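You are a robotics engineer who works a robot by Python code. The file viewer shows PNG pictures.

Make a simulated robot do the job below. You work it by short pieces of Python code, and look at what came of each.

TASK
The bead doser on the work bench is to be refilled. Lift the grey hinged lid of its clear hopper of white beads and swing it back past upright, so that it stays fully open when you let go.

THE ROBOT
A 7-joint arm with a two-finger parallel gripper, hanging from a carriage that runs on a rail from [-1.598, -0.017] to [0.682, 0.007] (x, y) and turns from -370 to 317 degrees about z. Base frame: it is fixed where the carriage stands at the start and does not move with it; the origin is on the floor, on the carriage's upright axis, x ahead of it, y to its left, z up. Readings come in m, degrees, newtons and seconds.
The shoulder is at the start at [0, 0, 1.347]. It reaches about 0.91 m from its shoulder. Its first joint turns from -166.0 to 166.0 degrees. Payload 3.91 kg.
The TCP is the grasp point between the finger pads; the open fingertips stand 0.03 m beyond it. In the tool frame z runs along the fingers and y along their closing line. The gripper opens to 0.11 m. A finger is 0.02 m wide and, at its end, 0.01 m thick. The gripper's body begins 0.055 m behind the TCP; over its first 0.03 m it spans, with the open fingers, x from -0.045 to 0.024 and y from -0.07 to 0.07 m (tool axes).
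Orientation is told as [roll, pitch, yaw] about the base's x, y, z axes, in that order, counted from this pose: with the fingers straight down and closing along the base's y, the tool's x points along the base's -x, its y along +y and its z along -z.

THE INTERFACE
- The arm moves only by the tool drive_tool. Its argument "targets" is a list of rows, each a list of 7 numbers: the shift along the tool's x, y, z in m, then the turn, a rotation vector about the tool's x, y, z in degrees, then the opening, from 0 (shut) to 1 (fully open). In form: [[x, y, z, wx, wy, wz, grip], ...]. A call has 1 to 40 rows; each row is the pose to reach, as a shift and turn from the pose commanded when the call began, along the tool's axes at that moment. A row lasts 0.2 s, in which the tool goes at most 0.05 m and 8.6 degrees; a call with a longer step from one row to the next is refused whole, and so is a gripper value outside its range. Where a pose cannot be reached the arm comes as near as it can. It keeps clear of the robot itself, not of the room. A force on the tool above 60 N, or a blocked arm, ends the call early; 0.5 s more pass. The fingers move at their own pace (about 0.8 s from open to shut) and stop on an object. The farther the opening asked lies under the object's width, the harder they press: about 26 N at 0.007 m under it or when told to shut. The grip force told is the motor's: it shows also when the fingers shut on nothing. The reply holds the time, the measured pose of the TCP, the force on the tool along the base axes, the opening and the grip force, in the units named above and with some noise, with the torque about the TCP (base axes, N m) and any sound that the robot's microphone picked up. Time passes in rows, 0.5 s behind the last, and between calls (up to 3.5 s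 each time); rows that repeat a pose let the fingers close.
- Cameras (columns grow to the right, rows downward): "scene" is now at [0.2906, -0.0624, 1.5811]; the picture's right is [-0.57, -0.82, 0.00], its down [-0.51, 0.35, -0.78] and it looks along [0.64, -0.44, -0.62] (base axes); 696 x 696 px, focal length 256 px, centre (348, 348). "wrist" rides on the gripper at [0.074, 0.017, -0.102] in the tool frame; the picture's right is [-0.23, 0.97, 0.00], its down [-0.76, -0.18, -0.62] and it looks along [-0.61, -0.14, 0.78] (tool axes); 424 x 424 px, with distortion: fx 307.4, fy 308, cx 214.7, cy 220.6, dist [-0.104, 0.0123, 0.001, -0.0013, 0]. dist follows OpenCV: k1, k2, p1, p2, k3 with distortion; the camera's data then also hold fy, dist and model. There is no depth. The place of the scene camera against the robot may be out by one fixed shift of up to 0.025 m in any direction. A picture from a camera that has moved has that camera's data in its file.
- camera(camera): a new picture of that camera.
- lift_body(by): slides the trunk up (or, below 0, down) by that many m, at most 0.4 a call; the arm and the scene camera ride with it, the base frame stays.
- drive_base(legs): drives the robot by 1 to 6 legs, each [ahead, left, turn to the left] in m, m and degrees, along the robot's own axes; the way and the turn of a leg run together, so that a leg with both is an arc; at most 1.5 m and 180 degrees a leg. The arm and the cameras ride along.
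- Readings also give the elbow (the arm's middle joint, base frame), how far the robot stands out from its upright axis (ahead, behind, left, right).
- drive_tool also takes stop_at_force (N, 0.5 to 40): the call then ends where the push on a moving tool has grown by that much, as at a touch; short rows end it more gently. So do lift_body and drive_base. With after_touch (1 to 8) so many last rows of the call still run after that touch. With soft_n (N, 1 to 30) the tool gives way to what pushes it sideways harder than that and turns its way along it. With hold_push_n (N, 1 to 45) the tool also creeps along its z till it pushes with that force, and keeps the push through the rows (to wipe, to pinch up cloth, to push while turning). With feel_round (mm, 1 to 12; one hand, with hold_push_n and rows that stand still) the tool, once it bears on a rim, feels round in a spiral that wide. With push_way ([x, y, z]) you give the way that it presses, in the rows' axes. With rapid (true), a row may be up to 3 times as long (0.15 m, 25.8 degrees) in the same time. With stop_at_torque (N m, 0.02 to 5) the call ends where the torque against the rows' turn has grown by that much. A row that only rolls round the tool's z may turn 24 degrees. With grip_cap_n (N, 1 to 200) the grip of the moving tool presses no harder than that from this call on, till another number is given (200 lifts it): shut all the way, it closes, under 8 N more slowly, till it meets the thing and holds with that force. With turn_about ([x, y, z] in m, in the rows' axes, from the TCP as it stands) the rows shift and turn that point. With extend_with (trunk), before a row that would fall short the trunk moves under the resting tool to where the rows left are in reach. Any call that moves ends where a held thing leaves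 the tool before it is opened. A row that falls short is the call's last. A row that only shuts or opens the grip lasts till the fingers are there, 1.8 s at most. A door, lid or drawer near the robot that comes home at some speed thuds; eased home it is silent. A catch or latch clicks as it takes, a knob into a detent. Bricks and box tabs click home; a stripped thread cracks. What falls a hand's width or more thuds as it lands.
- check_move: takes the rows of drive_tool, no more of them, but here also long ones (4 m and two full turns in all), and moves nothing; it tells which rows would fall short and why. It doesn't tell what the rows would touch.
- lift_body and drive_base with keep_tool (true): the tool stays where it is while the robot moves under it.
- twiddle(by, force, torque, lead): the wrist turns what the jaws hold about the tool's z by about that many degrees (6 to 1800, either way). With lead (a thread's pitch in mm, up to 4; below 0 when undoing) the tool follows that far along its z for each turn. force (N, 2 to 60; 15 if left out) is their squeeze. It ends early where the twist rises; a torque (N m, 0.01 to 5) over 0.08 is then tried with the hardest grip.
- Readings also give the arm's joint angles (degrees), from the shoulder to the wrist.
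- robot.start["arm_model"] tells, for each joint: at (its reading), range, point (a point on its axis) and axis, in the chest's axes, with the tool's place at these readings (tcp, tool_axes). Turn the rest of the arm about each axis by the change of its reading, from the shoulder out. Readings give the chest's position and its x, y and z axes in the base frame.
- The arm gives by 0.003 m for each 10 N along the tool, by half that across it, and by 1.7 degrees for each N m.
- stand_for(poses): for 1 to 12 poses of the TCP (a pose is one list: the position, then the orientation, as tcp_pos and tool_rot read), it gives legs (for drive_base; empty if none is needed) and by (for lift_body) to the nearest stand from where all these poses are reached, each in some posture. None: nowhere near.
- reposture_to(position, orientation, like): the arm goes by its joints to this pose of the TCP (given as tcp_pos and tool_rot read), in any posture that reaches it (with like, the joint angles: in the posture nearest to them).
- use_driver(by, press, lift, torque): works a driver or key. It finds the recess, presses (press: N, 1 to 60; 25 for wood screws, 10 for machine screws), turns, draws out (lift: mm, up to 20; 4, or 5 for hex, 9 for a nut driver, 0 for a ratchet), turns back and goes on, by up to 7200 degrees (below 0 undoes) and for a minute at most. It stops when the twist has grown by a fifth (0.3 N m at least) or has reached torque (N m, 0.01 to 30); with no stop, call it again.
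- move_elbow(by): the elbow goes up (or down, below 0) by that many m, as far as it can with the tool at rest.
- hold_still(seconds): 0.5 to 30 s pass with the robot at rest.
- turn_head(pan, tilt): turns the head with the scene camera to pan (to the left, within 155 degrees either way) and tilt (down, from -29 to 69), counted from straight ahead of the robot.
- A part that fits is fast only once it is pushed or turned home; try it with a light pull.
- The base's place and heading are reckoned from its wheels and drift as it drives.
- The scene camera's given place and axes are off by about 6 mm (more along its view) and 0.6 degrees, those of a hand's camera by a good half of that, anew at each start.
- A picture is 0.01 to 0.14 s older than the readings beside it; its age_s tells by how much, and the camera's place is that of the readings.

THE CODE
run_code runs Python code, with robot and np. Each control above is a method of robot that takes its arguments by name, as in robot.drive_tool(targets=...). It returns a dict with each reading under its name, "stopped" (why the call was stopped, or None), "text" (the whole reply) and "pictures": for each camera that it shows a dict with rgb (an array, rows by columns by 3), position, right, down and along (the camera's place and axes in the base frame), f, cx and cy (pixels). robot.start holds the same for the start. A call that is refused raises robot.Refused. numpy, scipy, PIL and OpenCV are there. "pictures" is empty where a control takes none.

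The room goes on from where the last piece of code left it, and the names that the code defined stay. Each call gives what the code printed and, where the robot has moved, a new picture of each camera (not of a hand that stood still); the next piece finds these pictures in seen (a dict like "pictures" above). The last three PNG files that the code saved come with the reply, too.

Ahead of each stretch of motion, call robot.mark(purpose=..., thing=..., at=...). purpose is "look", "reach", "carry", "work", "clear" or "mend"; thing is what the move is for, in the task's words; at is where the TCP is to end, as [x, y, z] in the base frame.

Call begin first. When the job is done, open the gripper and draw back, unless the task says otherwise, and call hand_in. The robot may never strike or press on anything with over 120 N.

Request:
begin()

```text
The code runs in /workdir/runs/start0.
time_s: 0.0
tcp_pos: [0.0865, -0.3878, 1.2869]
tool_rot: [-0.1, 0.0, -0.1]
contact_force: [-0.4, -0.2, -0.1]
torque: [-0.03, -0.03, 0.02]
grip_width: 0.1101
grasp_force: 0.1
joint angles: [23.7, 86.1, 63.5, 118.2, -99.6, -115.2, -143.1]
elbow: [0.3093, -0.1727, 1.3378]
trunk travel left (down, up): [-0.269, 0.311]
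robot x, y, heading: [0.0036, -0.0005, 0.3]
stands out: [0.392, 0.094, 0.094, 0.459]
chest position: [0.0, 0.0003, 1.3472]
chest axes: [[1.0, 0.0, 0.0], [0.0, 1.0, 0.0], [0.0, 0.0, 1.0]]
head pan, tilt: [-34.5, 38.6]
at 0 s; pictures: scene, wrist
```

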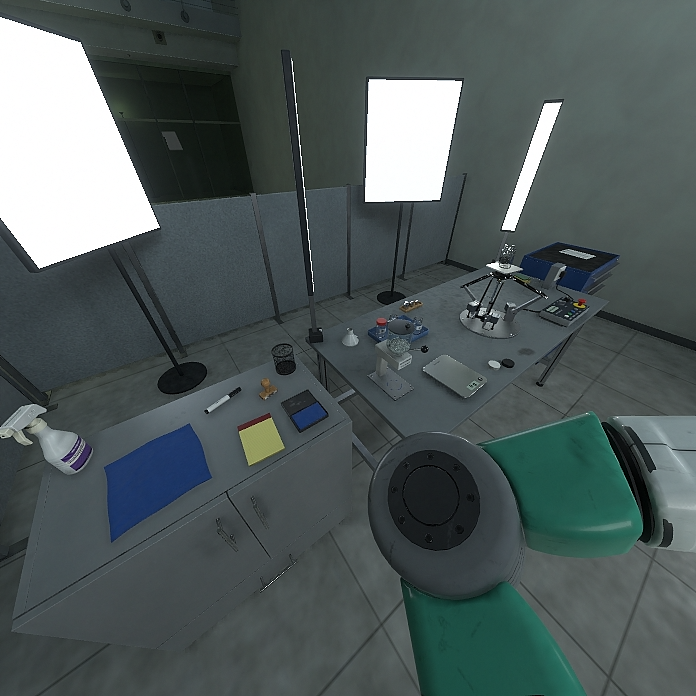

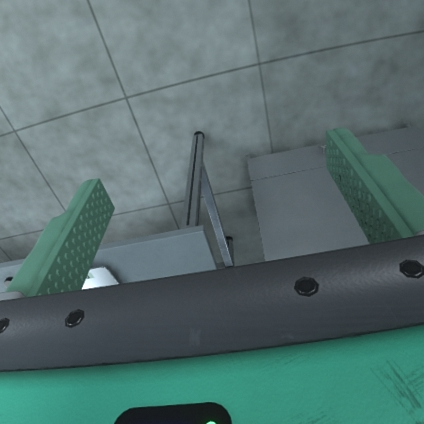

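```python
from PIL import Image
import cv2
s=robot.start
print({k:v for k,v in s.items() if k not in('pictures','text')})
p=s['pictures']['scene']
print({k:v for k,v in p.items() if k!='rgb'})
print({k:v for k,v in s['pictures']['wrist'].items() if k!='rgb'})
def crop(p,x0,y0,x1,y1,k,name):
    im=Image.fromarray(np.asarray(p['rgb']).astype('uint8')).crop((x0,y0,x1,y1))
    im=im.resize((int((x1-x0)*k),int((y1-y0)*k)),Image.BICUBIC); im.save(name)
crop(p,340,290,470,420,7,'a.png')
```

```text
{'stopped': None, 'time_s': 0.0, 'tcp_pos': [0.0865, -0.3878, 1.2869], 'tool_rot': [-0.1, 0.0, -0.1], 'contact_force': [-0.4, -0.2, -0.1], 'torque': [-0.03, -0.03, 0.02], 'grip_width': 0.1101, 'grasp_force': 0.1, 'joint angles': [23.7, 86.1, 63.5, 118.2, -99.6, -115.2, -143.1], 'elbow': [0.3093, -0.1727, 1.3378], 'trunk travel left (down, up)': [-0.269, 0.311], 'robot x, y, heading': [0.0036, -0.0005, 0.3], 'stands out': [0.392, 0.094, 0.094, 0.459], 'chest position': [0.0, 0.0003, 1.3472], 'chest axes': [[1.0, 0.0, 0.0], [0.0, 1.0, 0.0], [0.0, 0.0, 1.0]], 'head pan, tilt': [-34.5, 38.6], 'arm_model': {'at': [23.67, 86.08, 63.47, 118.25, -99.59, -115.17, -143.12], 'range': [[-164.0, 164.0], [-66.0, 124.0], [-147.0, 147.0], [2.0, 147.0], [-164.0, 164.0], [-115.0, 115.0], [-172.0, 172.0]], 'point': [[0.0, 0.0, 0.1028], [0.0, 0.0, 0.0], [0.0975, -0.0427, -0.0073], [0.3125, -0.1736, -0.0076], [0.257, -0.2615, 0.0449], [0.0874, -0.3887, 0.1445], [0.0874, -0.3886, 0.0745]], 'axis': [[0.0, 0.0, -1.0], [-0.4014, -0.9159, 0.0], [0.9138, -0.4005, -0.0683], [-0.2353, -0.3846, -0.8926], [-0.7242, -0.5431, 0.4249], [-0.6, 0.8, 0.0], [0.0003, 0.0002, -1.0]], 'slides': [False, False, False, False, False, False, False], 'tcp': [0.0875, -0.3886, -0.0605], 'tool_axes': [[-1.0, 0.0002, -0.0003], [0.0002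, 1.0, 0.0002], [0.0003, 0.0002, -1.0]]}}
{'position': array([ 0.2906, -0.0624,  1.5811]), 'right': array([-0.5669, -0.8238,  0.    ]), 'down': array([-0.5138,  0.3536, -0.7817]), 'along': array([ 0.6439, -0.4431, -0.6237]), 'f': 256.5, 'cx': 348.0, 'cy': 348.0, 'age_s': 0.049}
{'position': array([ 0.0136, -0.372 ,  1.3882]), 'right': array([0.2281, 0.9736, 0.0018]), 'down': array([ 0.7602, -0.1792,  0.6245]), 'along': array([ 0.6084, -0.141 , -0.781 ]), 'f': 307.4, 'cx': 214.7, 'cy': 220.6, 'fy': 308.0, 'dist': array([-0.104 ,  0.0123,  0.001 , -0.0013,  0.    ]), 'model': 'radial', 'age_s': 0.022}
at 0 s; pictures: a.png
```

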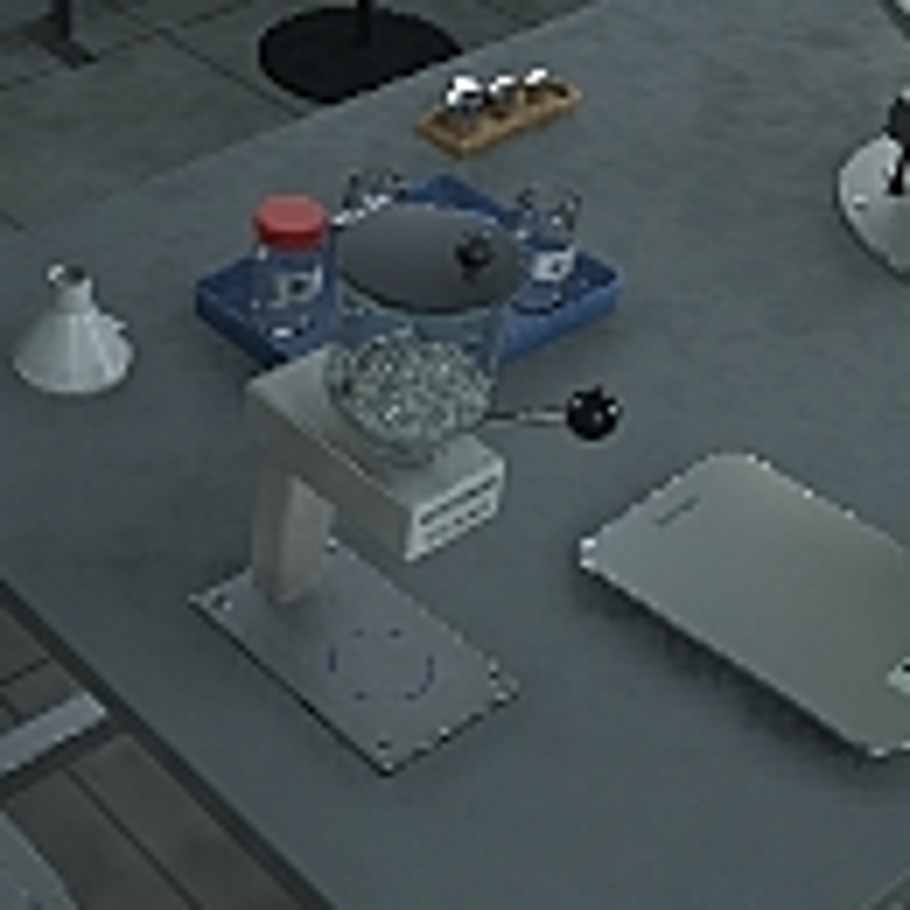

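```python
def ray(p,u,v):
    if 'dist' in p:
        K=np.array([[p['f'],0,p['cx']],[0,p['fy'],p['cy']],[0,0,1]])
        x,y=cv2.undistortPoints(np.array([[[u,v]]],float),K,np.array(p['dist']))[0,0]
    else:
        x,y=(u-p['cx'])/p['f'],(v-p['cy'])/p['f']
    d=np.array(p['along'])+x*np.array(p['right'])+y*np.array(p['down'])
    return np.array(p['position']),d/np.linalg.norm(d)
def atz(p,u,v,z):
    o,d=ray(p,u,v); return o+d*(z-o[2])/d[2]
def proj(p,X):
    X=np.atleast_2d(X)-np.array(p['position'])
    c=np.stack([X@p['right'],X@p['down'],X@p['along']],1)
    if 'dist' in p:
        K=np.array([[p['f'],0,p['cx']],[0,p['fy'],p['cy']],[0,0,1]])
        return cv2.projectPoints(c,np.zeros(3),np.zeros(3),K,np.array(p['dist']))[0][:,0]
    return np.stack([p['cx']+p['f']*c[:,0]/c[:,2],p['cy']+p['f']*c[:,1]/c[:,2]],1)
def tri(obs):
    A=np.zeros((3,3));b=np.zeros(3)
    for p,u,v in obs:
        o,d=ray(p,u,v);M=np.eye(3)-np.outer(d,d);A+=M;b+=M@o
    X=np.linalg.solve(A,b)
    return X,[np.round(proj(p,X)[0]-[u,v],1) for p,u,v in obs]
def avgpic(cam,n=6):
    ps=[robot.camera(camera=cam)['pictures'][cam] for i in range(n)]
    q=dict(ps[-1]); q['rgb']=np.mean([np.asarray(a['rgb'],float) for a in ps],0)
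    for k in('position','right','down','along'): q[k]=np.mean([a[k] for a in ps],0)
    return q
S0=avgpic('scene')
def cropg(p,x0,y0,x1,y1,k,name,g=0.7):
    q=dict(p); q['rgb']=255*(np.clip(np.asarray(p['rgb'],float),0,255)/255)**g
    crop(q,x0,y0,x1,y1,k,name)
cropg(S0,290,220,640,470,3,'a.png')
cropg(S0,360,305,440,405,10,'b.png')
print(atz(S0,540,385,0))
for z in(0.7,0.75,0.8,0.85,0.9):
    print(z,[np.round(atz(S0,u,v,z),3) for u,v in[(367,375.5),(395.5,400),(414,388.5),(572,336)]])
```

```text
[ 0.60284059 -2.22805401  0.        ]
0.7 [array([ 0.972, -0.643,  0.7  ]), array([ 0.78 , -0.653,  0.7  ]), array([ 0.782, -0.769,  0.7  ]), array([ 0.55 , -1.832,  0.7  ])]
0.75 [array([ 0.933, -0.61 ,  0.75 ]), array([ 0.753, -0.619,  0.75 ]), array([ 0.754, -0.729,  0.75 ]), array([ 0.535, -1.731,  0.75 ])]
0.8 [array([ 0.894, -0.577,  0.8  ]), array([ 0.725, -0.586,  0.8  ]), array([ 0.726, -0.689,  0.8  ]), array([ 0.521, -1.631,  0.8  ])]
0.85 [array([ 0.856, -0.544,  0.85 ]), array([ 0.697, -0.552,  0.85 ]), array([ 0.699, -0.649,  0.85 ]), array([ 0.506, -1.531,  0.85 ])]
0.9 [array([ 0.817, -0.511,  0.9  ]), array([ 0.669, -0.519,  0.9  ]), array([ 0.671, -0.609,  0.9  ]), array([ 0.491, -1.43 ,  0.9  ])]
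at 0 s; pictures: a.png, b.png
```

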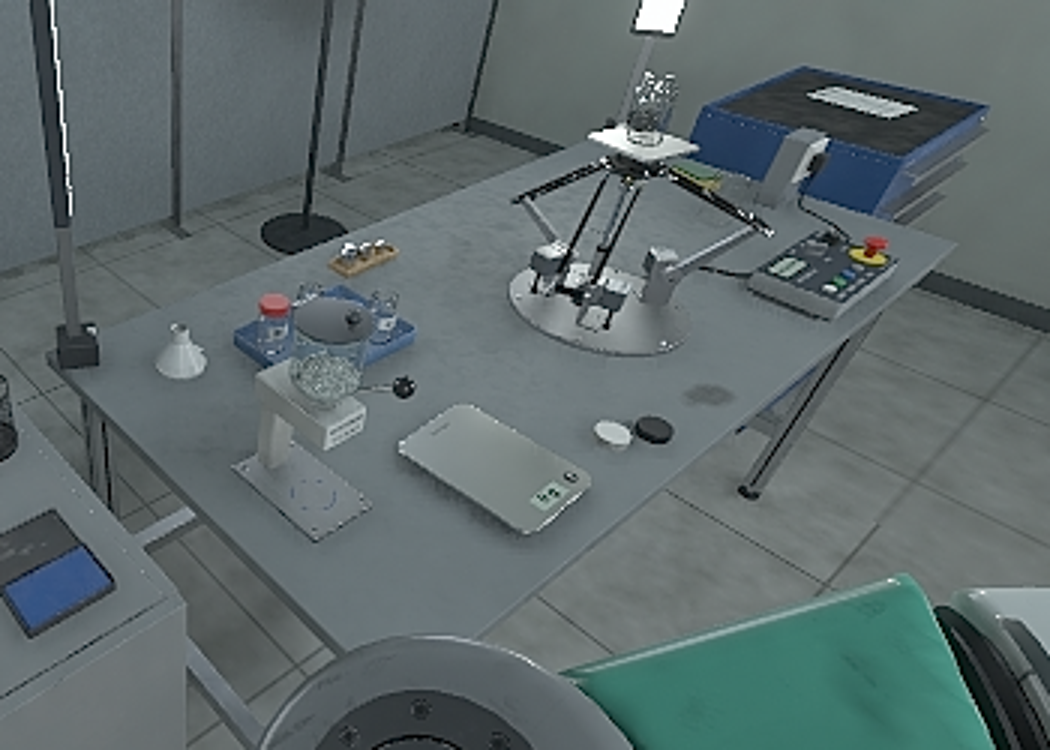

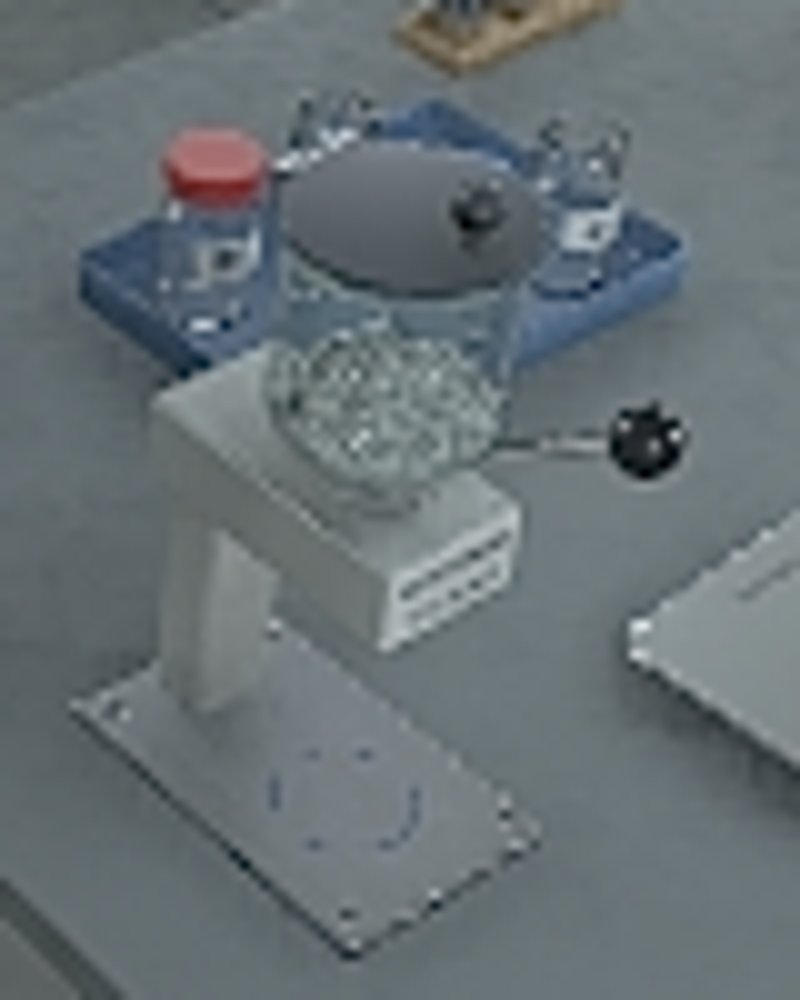

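```python
W0=avgpic('wrist')
cropg(W0,60,110,280,310,4,'a.png')
def H(u,v): return np.array([u,v,1.])
l1=np.cross(H(290+48/3,220+358/3),H(290+338/3,220+648/3)); l2=np.cross(H(290+957/3,220+243/3),H(290+478/3,220+636/3))
c=np.cross(l1,l2); c/=c[2]; print(c)
print(tri([(S0,c[0],c[1]),(W0,203,227)]))
print(atz(W0,198,134,0))
```

```text
[421.50152905 454.83486239   1.        ]
(array([ 0.52216382, -0.52322134,  0.75547448]), [array([-0.1,  0.5]), array([-0.4,  0.5])])
[ 0.56428518 -0.57973293  0.        ]
at 0 s; pictures: a.png
```

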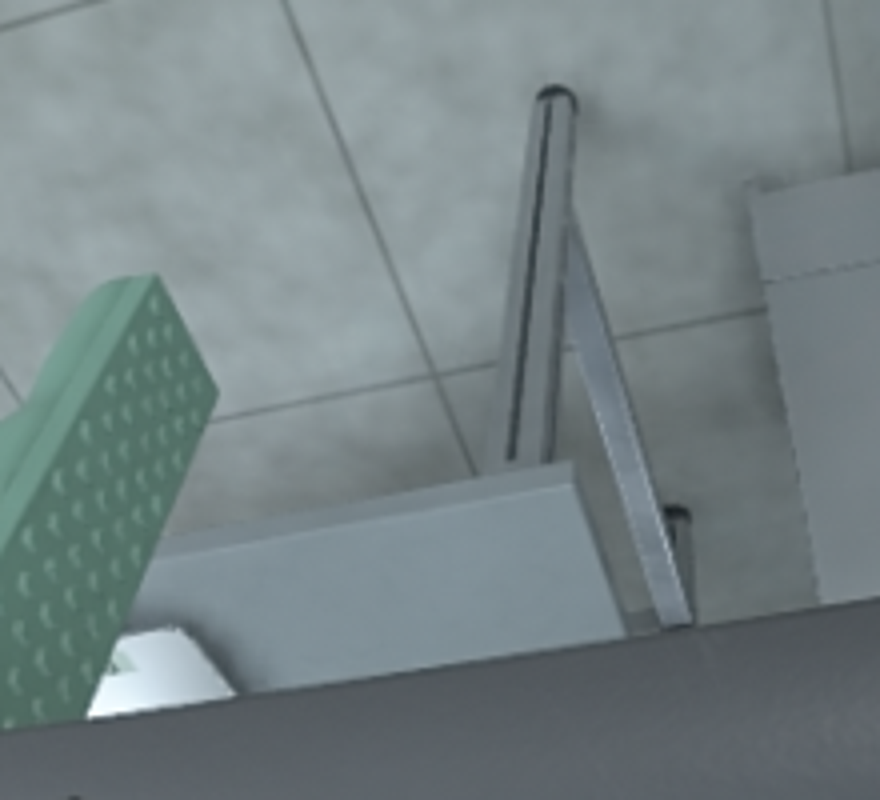

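```python
print(tri([(S0,c[0]-.5,c[1]-.5),(W0,202.8,230)]))
zt=0.77
ring=atz(S0,394.2,384.6,zt);print('ring',ring)
for z in(1.02,1.04,1.06,1.08):
    print(z,'lid',atz(S0,401,326.4,z).round(3),'knob',atz(S0,407.2,325.3,z+0.014).round(3),'hinge',atz(S0,387,321,z).round(3),atz(S0,395.5,318,z).round(3), 'edges',atz(S0,387.3,325,z).round(3),atz(S0,414.5,328,z).round(3))
from scipy.spatial.transform import Rotation as Rot
R0=np.diag([-1.,1,-1])
def rpy2R(r): return Rot.from_euler('xyz',r,degrees=True).as_matrix()@R0
def R2rpy(R): return Rot.from_matrix(R@R0.T).as_euler('xyz',degrees=True)
am=robot.start['arm_model']
def fk(q,chest=np.zeros(3),Rc=np.eye(3)):
    P=np.array(am['point']+[am['tcp']]);A=np.array(am['axis']);T=np.array(am['tool_axes']).T
    for i in range(7):
        Ri=Rot.from_rotvec(A[i]/np.linalg.norm(A[i])*np.radians(q[i]-am['at'][i])).as_matrix()
        P[i+1:]=(P[i+1:]-P[i])@Ri.T+P[i];A[i+1:]=A[i+1:]@Ri.T;T=Ri@T
    return P@Rc.T+chest,Rc@T
P,T=fk([0,0,0,2,0,0,0]);print(P.round(3),T.round(2))
```

```text
(array([ 0.52414566, -0.52229106,  0.76229529]), [array([ 0.1, -0.3]), array([ 0.3, -0.3])])
ring [ 0.80741317 -0.65924594  0.77      ]
1.02 lid [ 0.864 -0.709  1.02 ] knob [ 0.842 -0.718  1.034] hinge [ 0.925 -0.69   1.02 ] [ 0.922 -0.734  1.02 ] edges [ 0.902 -0.672  1.02 ] [ 0.826 -0.745  1.02 ]
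1.04 lid [ 0.843 -0.686  1.04 ] knob [ 0.822 -0.694  1.054] hinge [ 0.902 -0.668  1.04 ] [ 0.9  -0.71  1.04] edges [ 0.88 -0.65  1.04] [ 0.807 -0.72   1.04 ]
1.06 lid [ 0.823 -0.663  1.06 ] knob [ 0.801 -0.67   1.074] hinge [ 0.879 -0.645  1.06 ] [ 0.877 -0.686  1.06 ] edges [ 0.858 -0.628  1.06 ] [ 0.788 -0.696  1.06 ]
1.08 lid [ 0.803 -0.64   1.08 ] knob [ 0.781 -0.646  1.094] hinge [ 0.857 -0.623  1.08 ] [ 0.855 -0.662  1.08 ] edges [ 0.837 -0.606  1.08 ] [ 0.769 -0.672  1.08 ]
[[ 0.     0.     0.103]
 [ 0.     0.     0.   ]
 [-0.     0.    -0.107]
 [ 0.038 -0.    -0.356]
 [ 0.004 -0.    -0.467]
 [ 0.012 -0.    -0.701]
 [ 0.015 -0.    -0.771]
 [ 0.019 -0.    -0.906]] [[-1.    0.    0.03]
 [ 0.    1.    0.  ]
 [-0.03  0.   -1.  ]]
at 0 s; pictures: none, as the robot has not moved
```

```python
rng=np.array(am['range'])
def fkJ(q,chest,Rc):
    P=np.array(am['point']+[am['tcp']]);A=np.array(am['axis']);T=np.array(am['tool_axes']).T
    for i in range(7):
        Ri=Rot.from_rotvec(A[i]/np.linalg.norm(A[i])*np.radians(q[i]-am['at'][i])).as_matrix()
        P[i+1:]=(P[i+1:]-P[i])@Ri.T+P[i];A[i+1:]=A[i+1:]@Ri.T;T=Ri@T
    P=P@Rc.T+chest;A=A@Rc.T;T=Rc@T
    J=np.vstack([np.cross(A,P[7]-P[:7]).T,A.T*0.3])
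    return P,T,J
def ik(q,pos,R,chest,Rc):
    q=np.array(q,float)
    for it in range(25):
        P,T,J=fkJ(q,chest,Rc)
        e=np.r_[pos-P[7],0.3*Rot.from_matrix(R@T.T).as_rotvec()]
        if np.linalg.norm(e)<2e-4:break
        q=np.clip(q+np.degrees(J.T@np.linalg.solve(J@J.T+1e-4*np.eye(6),e)),rng[:,0],rng[:,1])
    return q,np.linalg.norm(e),P
def Rside(al,yaw=0):
    a=np.radians(al);z=np.array([0,-np.cos(a),-np.sin(a)]);x=np.array([0,-np.sin(a),np.cos(a)])
    return Rot.from_euler('z',yaw,degrees=True).as_matrix()@np.c_[x,np.cross(z,x),z]
def interp(p0,Ra,p1,Rb,n):
    rv=Rot.from_matrix(Rb@Ra.T).as_rotvec()
    return [(p0+(p1-p0)*t,Rot.from_rotvec(rv*t).as_matrix()@Ra) for t in np.arange(1,n+1)/n]
K0=np.array([0.795,-0.662,1.08]);H0=np.array([0.873,-0.66,1.062])
np.set_printoptions(suppress=True,linewidth=160)
for bx,hd,dz in[(0.62,0,0),(0.62,-30,0),(0.66,-30,0)]:
  for al in(15,30,45):
    Rc=Rot.from_euler('z',hd,degrees=True).as_matrix();chest=np.array([bx,0,1.347+dz])
    q=np.array(am['at']);P,T,_=fkJ(q,chest,Rc)
    Rg=Rside(al,2);pg=K0-0.02*Rg[:,2]
    path=interp(P[7],T,pg-0.1*Rg[:,2],Rg,25)+interp(pg-0.1*Rg[:,2],Rg,pg,Rg,5)
    for th in range(5,121,5):
        Ry=Rot.from_euler('y',th,degrees=True).as_matrix();path.append((H0+Ry@(pg-H0),Ry@Rg))
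    print(bx,hd,al)
    for i,(pp,RR) in enumerate(path):
        q,e,P=ik(q,pp,RR,chest,Rc)
        if i in(12,24,29,37,45,53):print('  ',i,q.round(),round(e,4),P[3].round(2))
```

```text
0.62 0 15
   12 [   8.   56.   68.  125.  -66.  -83. -161.] 0.0 [ 0.92 -0.07  1.16]
   24 [   5.   15.   67.  118.  -26.  -48. -172.] 0.0002 [ 0.72 -0.04  1.01]
   29 [  38.   23.   40.   97.  -24.  -40. -172.] 0.0002 [ 0.73 -0.12  1.03]
   37 [  84.   28.  -29.   94.  -41.  -62. -172.] 0.0047 [ 0.66 -0.19  1.05]
   45 [  98.   60.  -85.   83.  -26.  -87. -172.] 0.0002 [ 0.61 -0.31  1.17]
   53 [  78.   86. -130.   67.    9.  -93. -172.] 0.0004 [ 0.72 -0.34  1.3 ]
0.62 0 30
   12 [  13.   65.   67.  121.  -70.  -89. -167.] 0.0 [ 0.93 -0.11  1.21]
   24 [  43.   20.   27.  117.  -22.  -75. -172.] 0.0041 [ 0.72 -0.12  1.03]
   29 [  52.   27.   23.   97.  -20.  -62. -172.] 0.0002 [ 0.72 -0.16  1.05]
   37 [  80.   36.  -29.   88.  -37.  -80. -172.] 0.0022 [ 0.68 -0.23  1.08]
   45 [  86.   61.  -77.   69.  -25.  -98. -172.] 0.0006 [ 0.68 -0.31  1.18]
   53 [  66.   79. -132.   43.   15.  -97. -172.] 0.004 [ 0.79 -0.3   1.26]
0.62 0 45
   12 [  18.   72.   67.  115.  -75.  -94. -171.] 0.0 [ 0.94 -0.14  1.25]
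   24 [  61.   32.   10.  110.  -17.  -97. -172.] 0.0017 [ 0.72 -0.2   1.07]
   29 [  64.   34.   11.   92.  -15.  -81. -171.] 0.0 [ 0.72 -0.21  1.07]
   37 [  73.   45.  -24.   77.  -34.  -94. -172.] 0.0011 [ 0.71 -0.26  1.12]
   45 [  71.   63.  -60.   46.  -31. -102. -172.] 0.0019 [ 0.76 -0.3   1.2 ]
   53 [-164.  -66.  147.    2.  164. -115. -172.] 1.0007 [ 0.95 -0.07  1.23]
0.62 -30 15
   12 [ -13.   51.   68.  131.  -61.  -86. -155.] 0.0 [ 0.88 -0.12  1.13]
   24 [ -24.   15.   66.  118.  -26.  -48. -171.] 0.0 [ 0.72 -0.05  1.01]
   29 [   8.   23.   40.   97.  -24.  -40. -172.] 0.0002 [ 0.73 -0.12  1.03]
   37 [  54.   28.  -29.   94.  -41.  -62. -172.] 0.0047 [ 0.66 -0.19  1.05]
   45 [  68.   60.  -85.   83.  -26.  -87. -172.] 0.0002 [ 0.61 -0.31  1.17]
   53 [  48.   86. -130.   67.    9.  -93. -172.] 0.0004 [ 0.72 -0.34  1.3 ]
0.62 -30 30
   12 [  -7.   60.   65.  127.  -66.  -92. -163.] 0.0 [ 0.9  -0.15  1.18]
   24 [  13.   20.   27.  117.  -22.  -75. -172.] 0.0048 [ 0.72 -0.12  1.03]
   29 [  22.   27.   23.   97.  -20.  -62. -172.] 0.0002 [ 0.72 -0.16  1.05]
   37 [  50.   36.  -29.   88.  -37.  -80. -172.] 0.0022 [ 0.68 -0.23  1.08]
   45 [  56.   61.  -77.   69.  -25.  -98. -172.] 0.0006 [ 0.68 -0.31  1.18]
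   53 [  36.   79. -132.   43.   15.  -97. -172.] 0.004 [ 0.79 -0.3   1.26]
0.62 -30 45
   12 [  -2.   68.   65.  120.  -71.  -97. -168.] 0.0 [ 0.9  -0.19  1.23]
   24 [  31.   32.   10.  110.  -17.  -97. -172.] 0.0019 [ 0.72 -0.2   1.07]
   29 [  34.   34.   11.   92.  -15.  -81. -171.] 0.0 [ 0.72 -0.21  1.07]
   37 [  43.   45.  -24.   77.  -34.  -94. -172.] 0.0011 [ 0.71 -0.26  1.12]
   45 [  41.   63.  -60.   46.  -31. -102. -172.] 0.0019 [ 0.76 -0.3   1.2 ]
   53 [147.   6. 147. 147. 164.  14. 172.] 0.9514 [0.32 0.1  1.51]
0.66 -30 15
   12 [ -11.   51.   69.  132.  -59.  -85. -158.] 0.0 [ 0.92 -0.13  1.14]
   24 [ -18.   10.   63.  121.  -20.  -50. -172.] 0.0016 [ 0.73 -0.05  1.  ]
   29 [  21.   18.   28.  100.  -18.  -41. -172.] 0.0008 [ 0.74 -0.12  1.02]
   37 [  68.   28.  -42.   98.  -35.  -62. -172.] 0.0022 [ 0.66 -0.19  1.05]
   45 [  75.   60.  -88.   88.  -25.  -87. -172.] 0.0002 [ 0.61 -0.31  1.17]
   53 [  55.   87. -128.   74.    5.  -95. -172.] 0.0002 [ 0.72 -0.35  1.3 ]
0.66 -30 30
   12 [  -5.   60.   66.  128.  -65.  -92. -166.] 0.0 [ 0.93 -0.16  1.18]
   24 [  26.   17.   18.  120.  -16.  -77. -172.] 0.0084 [ 0.73 -0.12  1.02]
   29 [  35.   24.   12.  100.  -14.  -63. -172.] 0.0002 [ 0.73 -0.16  1.04]
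   37 [  61.   36.  -39.   93.  -31.  -81. -172.] 0.0012 [ 0.68 -0.23  1.08]
   45 [  64.   61.  -81.   76.  -23.  -99. -172.] 0.0003 [ 0.68 -0.32  1.18]
   53 [  45.   81. -129.   55.    9. -102. -172.] 0.0012 [ 0.78 -0.33  1.27]
0.66 -30 45
   12 [   0.   68.   65.  121.  -71.  -97. -171.] 0.0 [ 0.93 -0.2   1.23]
   24 [  41.   30.    3.  112.  -11.  -98. -172.] 0.0022 [ 0.73 -0.2   1.06]
   29 [  43.   32.    3.   94.  -10.  -82. -171.] 0.0 [ 0.72 -0.21  1.07]
   37 [  53.   44.  -33.   83.  -29.  -96. -172.] 0.0007 [ 0.71 -0.27  1.11]
   45 [  51.   62.  -70.   58.  -25. -106. -172.] 0.001 [ 0.74 -0.31  1.19]
   53 [  22.   65. -114.    2.    2.  -90. -172.] 0.028 [ 0.85 -0.27  1.21]
at 0 s; pictures: none, as the robot has not moved
```

```python
def Rund(al,yaw=0): return Rside(al,yaw)@np.diag([-1.,-1,1])
for bx,hd,dz in[(0.64,-45,0),(0.64,-45,-0.1)]:
  for al,ps in[(25,0),(35,0),(25,25),(35,25),(25,45),(35,45)]:
    Rc=Rot.from_euler('z',hd,degrees=True).as_matrix();chest=np.array([bx,0,1.347+dz])
    q=np.array(am['at']);P,T,_=fkJ(q,chest,Rc)
    Rg=Rund(al,ps);pg=K0-0.02*Rg[:,2]
    path=interp(P[7],T,pg-0.1*Rg[:,2],Rg,25)+interp(pg-0.1*Rg[:,2],Rg,pg,Rg,5)
    for th in range(5,121,5):
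        Ry=Rot.from_euler('y',th,degrees=True).as_matrix();path.append((H0+Ry@(pg-H0),Ry@Rg))
    print(bx,hd,dz,al,ps)
    for i,(pp,RR) in enumerate(path):
        q,e,P=ik(q,pp,RR,chest,Rc)
        if i in(12,24,29,37,45,53):print('  ',i,q.round(),round(e,4),P[3].round(2))
```

```text
0.64 -45 0 25 0
   12 [-12.  83.  81. 135. -56. -99. -94.] 0.0 [ 0.92 -0.22  1.31]
   24 [-39.  74. 102. 119. -16. -42. -64.] 0.0 [ 0.97 -0.07  1.24]
   29 [-25.  71. 100.  99. -15. -35. -63.] 0.0 [ 0.94 -0.15  1.23]
   37 [-29.  81. 103.  92. -52.  -7. -72.] 0.0 [ 0.97 -0.13  1.28]
   45 [ -23.   92.  125.   77.  -65.   34. -111.] 0.0 [ 0.96 -0.16  1.34]
   53 [ -19.   81.  127.   58.  -68.   55. -146.] 0.0 [ 0.94 -0.18  1.27]
0.64 -45 0 35 0
   12 [ -10.   82.   77.  130.  -62. -101.  -91.] 0.0 [ 0.91 -0.23  1.3 ]
   24 [-35.  74.  93. 116. -37. -52. -48.] 0.0 [ 0.97 -0.1   1.25]
   29 [-23.  71.  94.  97. -34. -44. -46.] 0.0 [ 0.94 -0.16  1.23]
   37 [-28.  70.  87.  87. -91. -30. -22.] 0.0 [ 0.95 -0.13  1.23]
   45 [ -23.   56.   65.   66. -126.  -47.   -4.] 0.0 [ 0.91 -0.15  1.16]
   53 [ -10.   52.   49.   37. -151.  -64.   -5.] 0.0 [ 0.87 -0.19  1.15]
0.64 -45 0 25 25
   12 [  -1.   89.   84.  129.  -60. -107. -111.] 0.0 [ 0.87 -0.27  1.34]
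   24 [ -16.   89.  111.  120.  -11.  -78. -104.] 0.0 [ 0.94 -0.2   1.33]
   29 [ -11.   85.  112.   99.  -10.  -65. -102.] 0.0 [ 0.91 -0.23  1.3 ]
   37 [ -23.   86.  100.   97.  -41.  -38. -102.] 0.0 [ 0.96 -0.16  1.32]
   45 [ -29.   78.   92.   81. -110.  -27.  -56.] 0.0 [ 0.96 -0.13  1.27]
   53 [ -21.   61.   69.   52. -139.  -52.  -39.] 0.0 [ 0.92 -0.16  1.19]
0.64 -45 0 35 25
   12 [  -2.   87.   81.  125.  -65. -107. -107.] 0.0 [ 0.87 -0.27  1.34]
   24 [-18.  86. 100. 117. -26. -77. -90.] 0.0 [ 0.94 -0.19  1.32]
   29 [-12.  82. 103.  97. -23. -64. -87.] 0.0 [ 0.91 -0.22  1.29]
   37 [-23.  80.  91.  92. -63. -43. -74.] 0.0 [ 0.95 -0.16  1.28]
   45 [ -24.   67.   74.   70. -109.  -49.  -43.] 0.0 [ 0.94 -0.15  1.22]
   53 [  -8.   63.   54.   28. -139.  -73.  -29.] 0.0002 [ 0.88 -0.22  1.2 ]
0.64 -45 0 25 45
   12 [   6.   92.   87.  121.  -65. -111. -121.] 0.0 [ 0.83 -0.3   1.36]
   24 [   2.   94.  113.  107.  -27.  -97. -119.] 0.0 [ 0.86 -0.28  1.36]
   29 [   3.   90.  117.   91.  -24.  -82. -116.] 0.0 [ 0.86 -0.29  1.33]
   37 [ -15.   90.   98.   93.  -51.  -59. -108.] 0.0 [ 0.93 -0.21  1.34]
   45 [-22.  79.  82.  74. -94. -52. -77.] 0.0 [ 0.95 -0.17  1.28]
   53 [  -8.   71.   62.   29. -127.  -74.  -50.] 0.0 [ 0.89 -0.23  1.25]
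0.64 -45 0 35 45
   12 [   5.   91.   83.  118.  -69. -111. -118.] 0.0 [ 0.84 -0.3   1.36]
   24 [  -2.   92.  104.  106.  -35.  -93. -109.] 0.0 [ 0.87 -0.27  1.35]
   29 [  -1.   87.  108.   90.  -31.  -80. -105.] 0.0 [ 0.87 -0.27  1.32]
   37 [-15.  84.  89.  87. -62. -61. -91.] 0.0 [ 0.93 -0.21  1.31]
   45 [ -17.   73.   71.   64. -100.  -63.  -63.] 0.0 [ 0.93 -0.19  1.26]
   53 [ -13.   64.   56.   41. -129.  -77.  -52.] 0.0544 [ 0.84 -0.29  1.29]
0.64 -45 -0.1 25 0
   12 [ -10.   85.   73.  133.  -63. -103.  -93.] 0.0 [ 0.91 -0.23  1.23]
   24 [-38.  76.  87. 123. -34. -52. -52.] 0.0 [ 0.98 -0.08  1.16]
   29 [-26.  74.  88. 104. -30. -44. -50.] 0.0 [ 0.95 -0.15  1.15]
   37 [-30.  73.  81.  97. -70. -29. -47.] 0.0 [ 0.96 -0.12  1.15]
   45 [ -29.   60.   67.   84. -110.  -33.  -30.] 0.0 [ 0.93 -0.12  1.08]
   53 [ -22.   49.   53.   71. -132.  -38.  -32.] 0.0 [ 0.89 -0.14  1.03]
0.64 -45 -0.1 35 0
   12 [  -8.   85.   70.  128.  -69. -105.  -90.] 0.0 [ 0.9  -0.24  1.23]
   24 [-32.  76.  78. 118. -49. -64. -41.] 0.0 [ 0.97 -0.11  1.17]
   29 [-22.  73.  81. 101. -44. -55. -38.] 0.0 [ 0.94 -0.17  1.15]
   37 [-24.  67.  68.  90. -81. -48. -29.] 0.0 [ 0.94 -0.15  1.12]
   45 [ -21.   57.   53.   73. -111.  -52.  -22.] 0.0 [ 0.91 -0.16  1.07]
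   53 [ -13.   50.   39.   57. -134.  -56.  -24.] 0.0 [ 0.87 -0.17  1.04]
0.64 -45 -0.1 25 25
   12 [  -1.   93.   78.  127.  -67. -109. -110.] 0.0 [ 0.87 -0.27  1.27]
   24 [-19.  94.  97. 124. -23. -81. -95.] 0.0 [ 0.94 -0.19  1.27]
   29 [-14.  90. 101. 105. -20. -68. -92.] 0.0 [ 0.93 -0.21  1.24]
   37 [-24.  86.  85.  99. -53. -50. -88.] 0.0 [ 0.96 -0.16  1.23]
   45 [-27.  75.  73.  84. -94. -44. -68.] 0.0 [ 0.96 -0.14  1.17]
   53 [ -22.   63.   58.   62. -122.  -54.  -58.] 0.0 [ 0.93 -0.16  1.1 ]
0.64 -45 -0.1 35 25
   12 [  -1.   92.   74.  123.  -71. -110. -106.] 0.0 [ 0.87 -0.27  1.27]
   24 [-19.  91.  88. 118. -38. -83. -83.] 0.0 [ 0.94 -0.19  1.26]
   29 [-14.  87.  93. 101. -33. -71. -78.] 0.0 [ 0.92 -0.22  1.22]
   37 [-22.  80.  76.  93. -67. -58. -69.] 0.0 [ 0.95 -0.17  1.2 ]
   45 [ -21.   70.   60.   73. -100.  -59.  -54.] 0.0 [ 0.94 -0.17  1.14]
   53 [ -13.   62.   45.   47. -126.  -69.  -47.] 0.0 [ 0.9  -0.2   1.11]
0.64 -45 -0.1 25 45
   12 [   6.   97.   81.  119.  -72. -113. -119.] 0.0 [ 0.83 -0.3   1.3 ]
   24 [  -1.  102.  103.  111.  -36.  -99. -113.] 0.0 [ 0.87 -0.27  1.31]
   29 [  -1.   98.  108.   96.  -31.  -85. -108.] 0.0 [ 0.87 -0.27  1.28]
   37 [ -15.   94.   87.   93.  -59.  -67. -100.] 0.0 [ 0.93 -0.21  1.27]
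   45 [-20.  82.  71.  74. -92. -64. -80.] 0.0 [ 0.95 -0.18  1.21]
   53 [ -12.   74.   55.   41. -119.  -76.  -64.] 0.0 [ 0.91 -0.22  1.17]
0.64 -45 -0.1 35 45
   12 [   5.   96.   78.  117.  -75. -113. -116.] 0.0 [ 0.84 -0.29  1.29]
   24 [  -3.   99.   94.  107.  -44.  -97. -103.] 0.0 [ 0.88 -0.26  1.3 ]
   29 [ -3.  94. 100.  94. -38. -84. -98.] 0.0 [ 0.88 -0.27  1.27]
   37 [-14.  88.  79.  87. -68. -71. -87.] 0.0 [ 0.93 -0.21  1.24]
   45 [-15.  79.  62.  64. -98. -72. -69.] 0.0 [ 0.93 -0.2   1.19]
   53 [   2.   81.   45.    7. -123.  -91.  -47.] 0.0075 [ 0.88 -0.25  1.19]
at 0 s; pictures: none, as the robot has not moved
```

```python
robot.mark(purpose="reach",thing="grey hinged lid of the bead doser",at=[0.39,-0.29,1.287])
r=robot.drive_base(legs=[[0.65,0,0],[0,0,-55]])
print(r['text'])
S1=avgpic('scene')
print({k:v for k,v in S1.items() if k!='rgb'})
u,v=proj(S1,[0.82,-0.66,0.98])[0];print(u,v)
x0,y0=int(u)-50,int(v)-55;print(x0,y0)
cropg(S1,x0,y0,x0+100,y0+110,9,'a.png')
```

```text
time_s: 5.9
tcp_pos: [0.3722, -0.284, 1.2844]
tool_rot: [0.0, -0.1, -55.8]
contact_force: [-0.1, 0.6, -0.6]
torque: [-0.01, 0.0, -0.01]
grip_width: 0.1101
grasp_force: 0.1
joint angles: [23.7, 86.1, 63.5, 118.2, -99.6, -115.2, -143.1]
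elbow: [0.6762, -0.3472, 1.3391]
trunk travel left (down, up): [-0.269, 0.311]
robot x, y, heading: [0.6456, 0.0077, -55.9]
stands out: [0.392, 0.094, 0.094, 0.459]
chest position: [0.6432, 0.0067, 1.3468]
chest axes: [[0.5628, -0.8266, -0.0001], [0.8266, 0.5628, -0.0001], [0.0002, 0.0, 1.0]]
head pan, tilt: [-34.5, 38.6]
{'position': array([ 0.756 , -0.2682,  1.5811]), 'right': array([-1.    ,  0.0052,  0.0002]), 'down': array([ 0.0031,  0.6237, -0.7817]), 'along': array([-0.0041, -0.7817, -0.6237]), 'f': 256.5, 'cx': 348.0, 'cy': 348.0, 'age_s': 0.045}
323.0784592491622 433.0258731968879
273 378
at 6 s; pictures: scene, wrist, a.png
```

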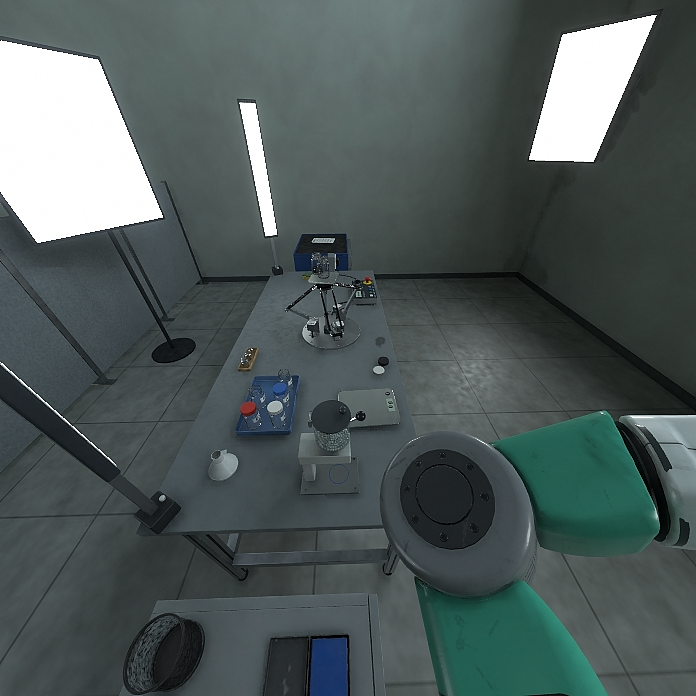

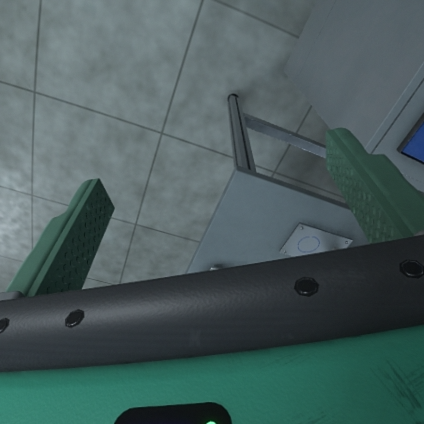

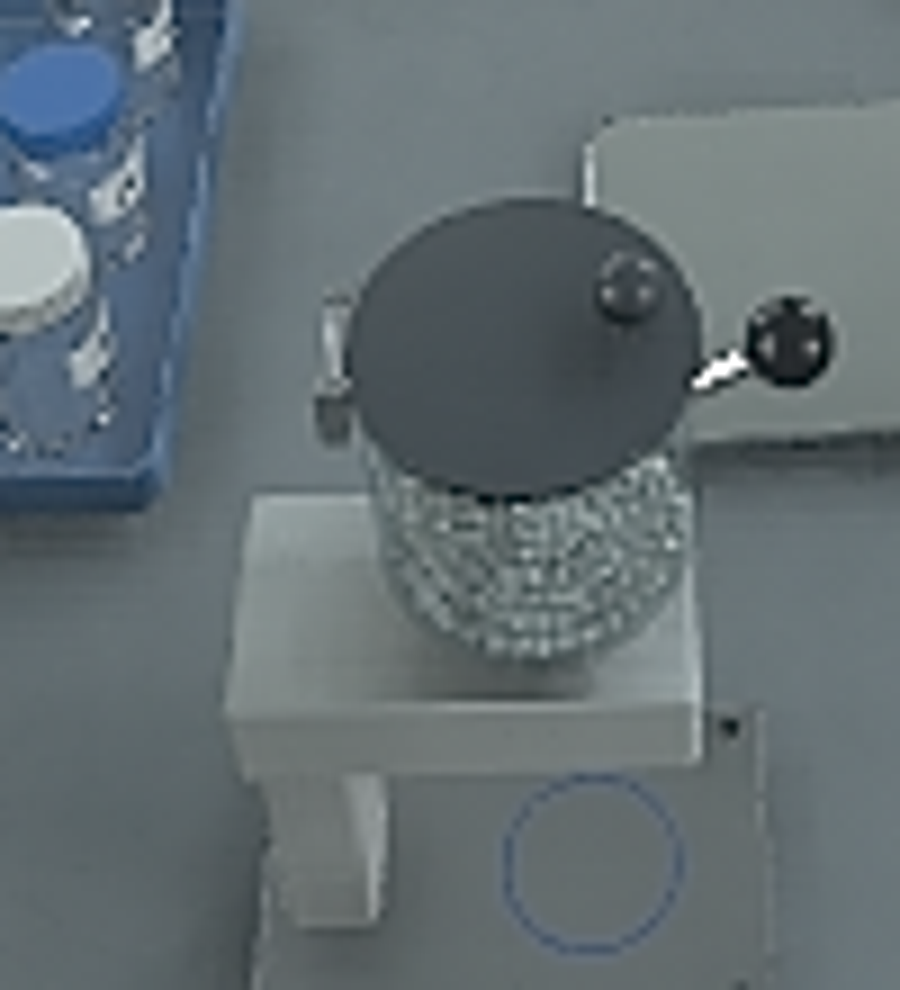

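```python
W1=avgpic('wrist')
a=lambda x,y:(S1,273+x/9-.5,378+y/9-.5)
b=lambda x,y:(S0,360+x/10-.5,305+y/10-.5)
for n,o in dict(knob=[a(628,289),b(477,211)],lever=[a(790,342),b(647,441)],lid=[a(524,346),b(415,216)],ring=[a(593,864),b(345,801)],h1=[a(331,388),b(275,165)],h2=[a(339,300),b(357,135)],headFL=[a(700,702),b(388,575)],headBL=[a(226,710),b(152,402)],headBR=[a(255,495),b(268,343)]).items():
    print(n,tri(o))
cropg(W1,260,200,380,280,8,'a.png')
cropg(S1,290,440,370,505,10,'b.png')
```

```text
knob (array([ 0.76801049, -0.63410257,  1.10661364]), [array([-0.5,  1.3]), array([ 0.8, -0.5])])
lever (array([ 0.72161392, -0.68894557,  1.01291734]), [array([-0.2,  0.7]), array([ 0.5, -0.3])])
lid (array([ 0.79423034, -0.63165725,  1.08978498]), [array([-0.2,  0.5]), array([ 0.3, -0.2])])
ring (array([ 0.78344095, -0.63263518,  0.80801604]), [array([-0.3,  0.6]), array([ 0.4, -0.2])])
h1 (array([ 0.84217761, -0.61291264,  1.09383942]), [array([-0.7,  1.8]), array([ 1. , -0.6])])
h2 (array([ 0.84252908, -0.64725772,  1.09109495]), [array([ 0.1, -0.2]), array([-0.1,  0.1])])
headFL (array([ 0.74934393, -0.59714218,  0.97536501]), [array([-0.3,  0.9]), array([ 0.6, -0.3])])
headBL (array([ 0.88120059, -0.59846387,  0.96842541]), [array([-0.5,  1.2]), array([ 0.7, -0.3])])
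headBR (array([ 0.88235625, -0.66145447,  0.97154578]), [array([-0.8,  2. ]), array([ 1.2, -0.6])])
at 6 s; pictures: a.png, b.png
```

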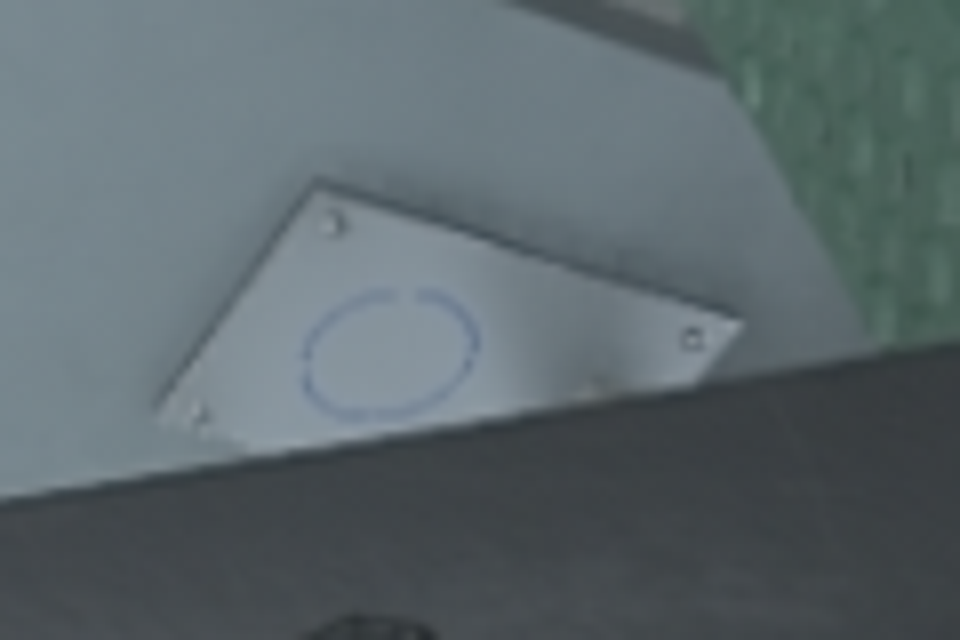

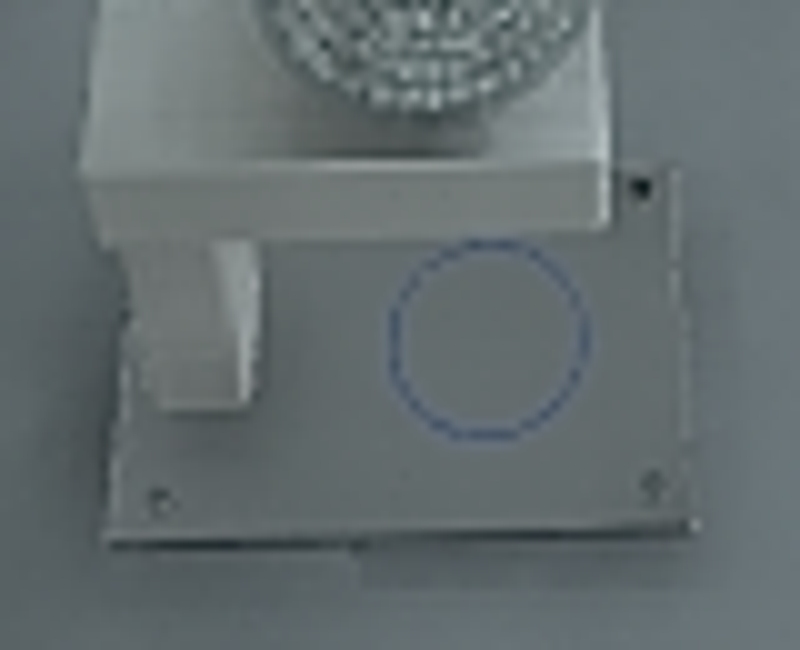

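```python
w=lambda x,y:(W1,260+x/8-.5,200+y/8-.5)
a2=lambda x,y:(S1,290+x/10-.5,440+y/10-.5)
for n,o in dict(ring=[w(391,355),a2(490,341)],s1=[w(331,224),a2(654,484)],s2=[w(692,341),a2(161,500)],s3=[w(197,412),a2(640,188)]).items():
    print(n,tri(o))
print(atz(W1,233,97,0))
K=np.array([0.77,-0.645,1.095])
Rg=Rund(28,22)
def camof(pos,R):
    p=dict(W0);T0=rpy2R(robot.start['tool_rot'])
    p['position']=pos+R@np.array([0.074,0.017,-0.102])
    for k in('right','down','along'):p[k]=R@T0.T@np.array(W0[k])
    return p
for off in([0,0,-0.15],[-0.05,0,-0.13],[-0.08,0,-0.12],[-0.03,0,-0.07],[0,0,-0.06],[0,0,-0.02]):
    pp=K+Rg@np.array(off);print(off,pp.round(3),proj(camof(pp,Rg),[K,K+[0.078,0,-0.017]]).round())
```

```text
ring (array([ 0.78324738, -0.64510186,  0.78501096]), [array([-0., -0.]), array([-0., -0.])])
s1 (array([ 0.73380424, -0.60279283,  0.78486577]), [array([-0.,  0.]), array([-0.,  0.])])
s2 (array([ 0.87866485, -0.60112323,  0.78426497]), [array([ 0.4, -0.5]), array([ 0.2, -0.6])])
s3 (array([ 0.73602376, -0.69492626,  0.78223556]), [array([-0.1,  0.1]), array([-0.1,  0.2])])
[ 0.56804469 -0.56254534  0.        ]
[0, 0, -0.15] [ 0.72  -0.522  1.165] [[214.  99.]
 [294.  69.]]
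[-0.05, 0, -0.13] [ 0.736 -0.56   1.2  ] [[197.  36.]
 [293.   7.]]
[-0.08, 0, -0.12] [ 0.744 -0.582  1.222] [[183. -13.]
 [291. -41.]]
[-0.03, 0, -0.07] [ 0.752 -0.601  1.154] [[201.  90.]
 [317.  48.]]
[0, 0, -0.06] [ 0.75  -0.596  1.123] [[214. 147.]
 [324. 100.]]
[0, 0, -0.02] [ 0.763 -0.629  1.104] [[214. 184.]
 [346. 123.]]
at 6 s; pictures: none, as the robot has not moved
```

```python
def state(n=6):
    rs=[robot.camera(camera='wrist') for i in range(n)]
    if 'tcp_pos' in rs[0]:
        return np.mean([r['tcp_pos'] for r in rs],0),Rot.from_matrix([rpy2R(r['tool_rot']) for r in rs]).mean().as_matrix()
    return np.array(r['tcp_pos']),rpy2R(r['tool_rot'])
def rows_of(path,p0,Ra):
    return [list(map(float,np.r_[Ra.T@(p-p0),Rot.from_matrix(Ra.T@R).as_rotvec(degrees=True),g])) for p,R,g in path]
def ease(n):
    t=np.arange(1,n+1)/n;return t*t*(3-2*t)
def line(p0,Ra,g0,p1,Rb,g1,n):
    rv=Rot.from_matrix(Rb@Ra.T).as_rotvec()
    return [(p0+(p1-p0)*t,Rot.from_rotvec(rv*t).as_matrix()@Ra,g0+(g1-g0)*t) for t in ease(n)]
pc,Rc_=state();print(pc,R2rpy(Rc_))
K=np.array([0.768,-0.645,1.092]);Rg=Rund(26,22)
p1=K+Rg@np.array([-0.04,0,-0.125])
rows=rows_of(line(pc,Rc_,1,p1,Rg,0.45,17),pc,Rc_)
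c=robot.check_move(targets=rows);print(c['text'])
```

```text
[ 0.3722 -0.284   1.2844] [  0.   -0.1 -55.8]
every row is in reach
at 6 s; pictures: scene, wrist
```

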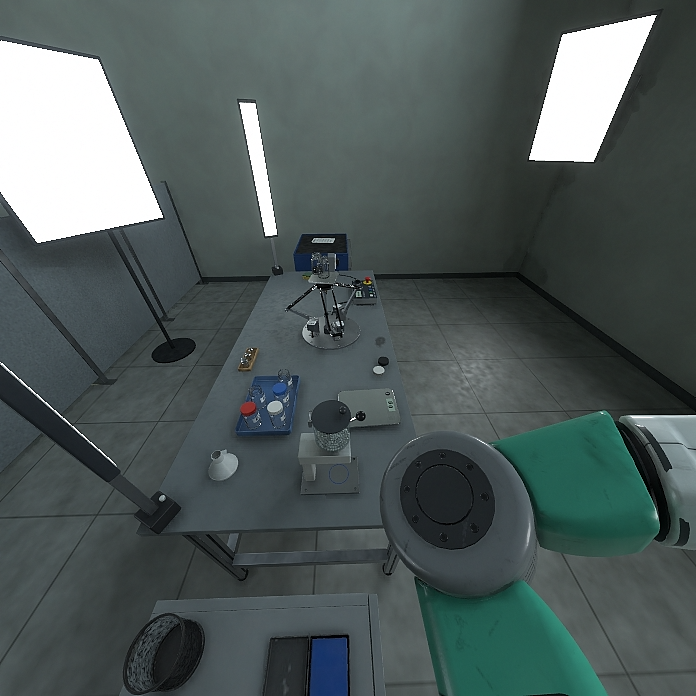

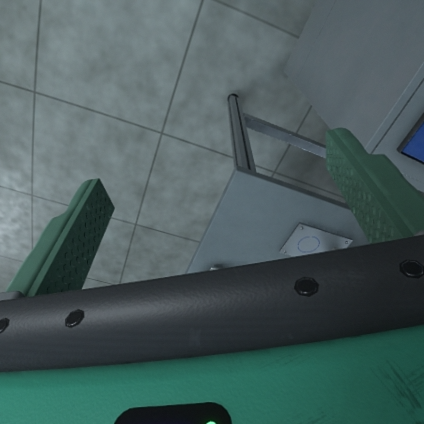

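```python
Hh=np.array([0.845,-0.644,1.076]);ax=np.array([-0.012,1,0]);ax/=np.linalg.norm(ax)
pg=K-0.02*Rg[:,2]
def swing(pg,Rg,ths,g):
    out=[]
    for th in ths:
        Ry=Rot.from_rotvec(ax*np.radians(th)).as_matrix();out.append((Hh+Ry@(pg-Hh),Ry@Rg,g))
    return out
c=robot.check_move(targets=rows_of([(p1,Rg,.45),(pg,Rg,.45)]+swing(pg,Rg,range(10,131,10),0.2),pc,Rc_));print(c['text'])
if 'every row is in reach' in c['text']:
    robot.mark(purpose="reach",thing="knob of the grey hinged lid",at=list(map(float,p1)))
    r=robot.drive_tool(targets=rows);print(r['text'])
    pc,Rc_=p1,Rg;print(p1,R2rpy(Rg))
    W2=avgpic('wrist');cropg(W2,100,0,380,180,4,'a.png')
    print(proj(W2,[K,Hh]))
```

```text
every row is in reach
time_s: 9.8
tcp_pos: [0.7328, -0.5575, 1.1845]
tool_rot: [0.0, -64.1, -68.0]
contact_force: [-0.7, 0.2, 0.6]
torque: [0.02, 0.0, 0.01]
grip_width: 0.0487
grasp_force: 0.1
joint angles: [-24.9, 101.8, 109.3, 123.0, -22.1, -75.3, -108.2]
elbow: [0.9279, -0.2052, 1.4049]
joints allow a turn about the tool's z of: [50.0, -150.0]
trunk travel left (down, up): [-0.269, 0.311]
robot x, y, heading: [0.6456, 0.0077, -55.9]
stands out: [0.554, 0.094, 0.188, 0.29]
chest position: [0.6444, 0.008, 1.3463]
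chest axes: [[0.5622, -0.827, 0.0], [0.827, 0.5622, 0.0], [0.0, 0.0, 1.0]]
head pan, tilt: [-34.5, 38.6]
[ 0.7324819  -0.55708961  1.18274816] [ -0. -64. -68.]
[[199.2930258   51.97470062]
 [294.02501445  20.12382951]]
at 10 s; pictures: scene, wrist, a.png
```

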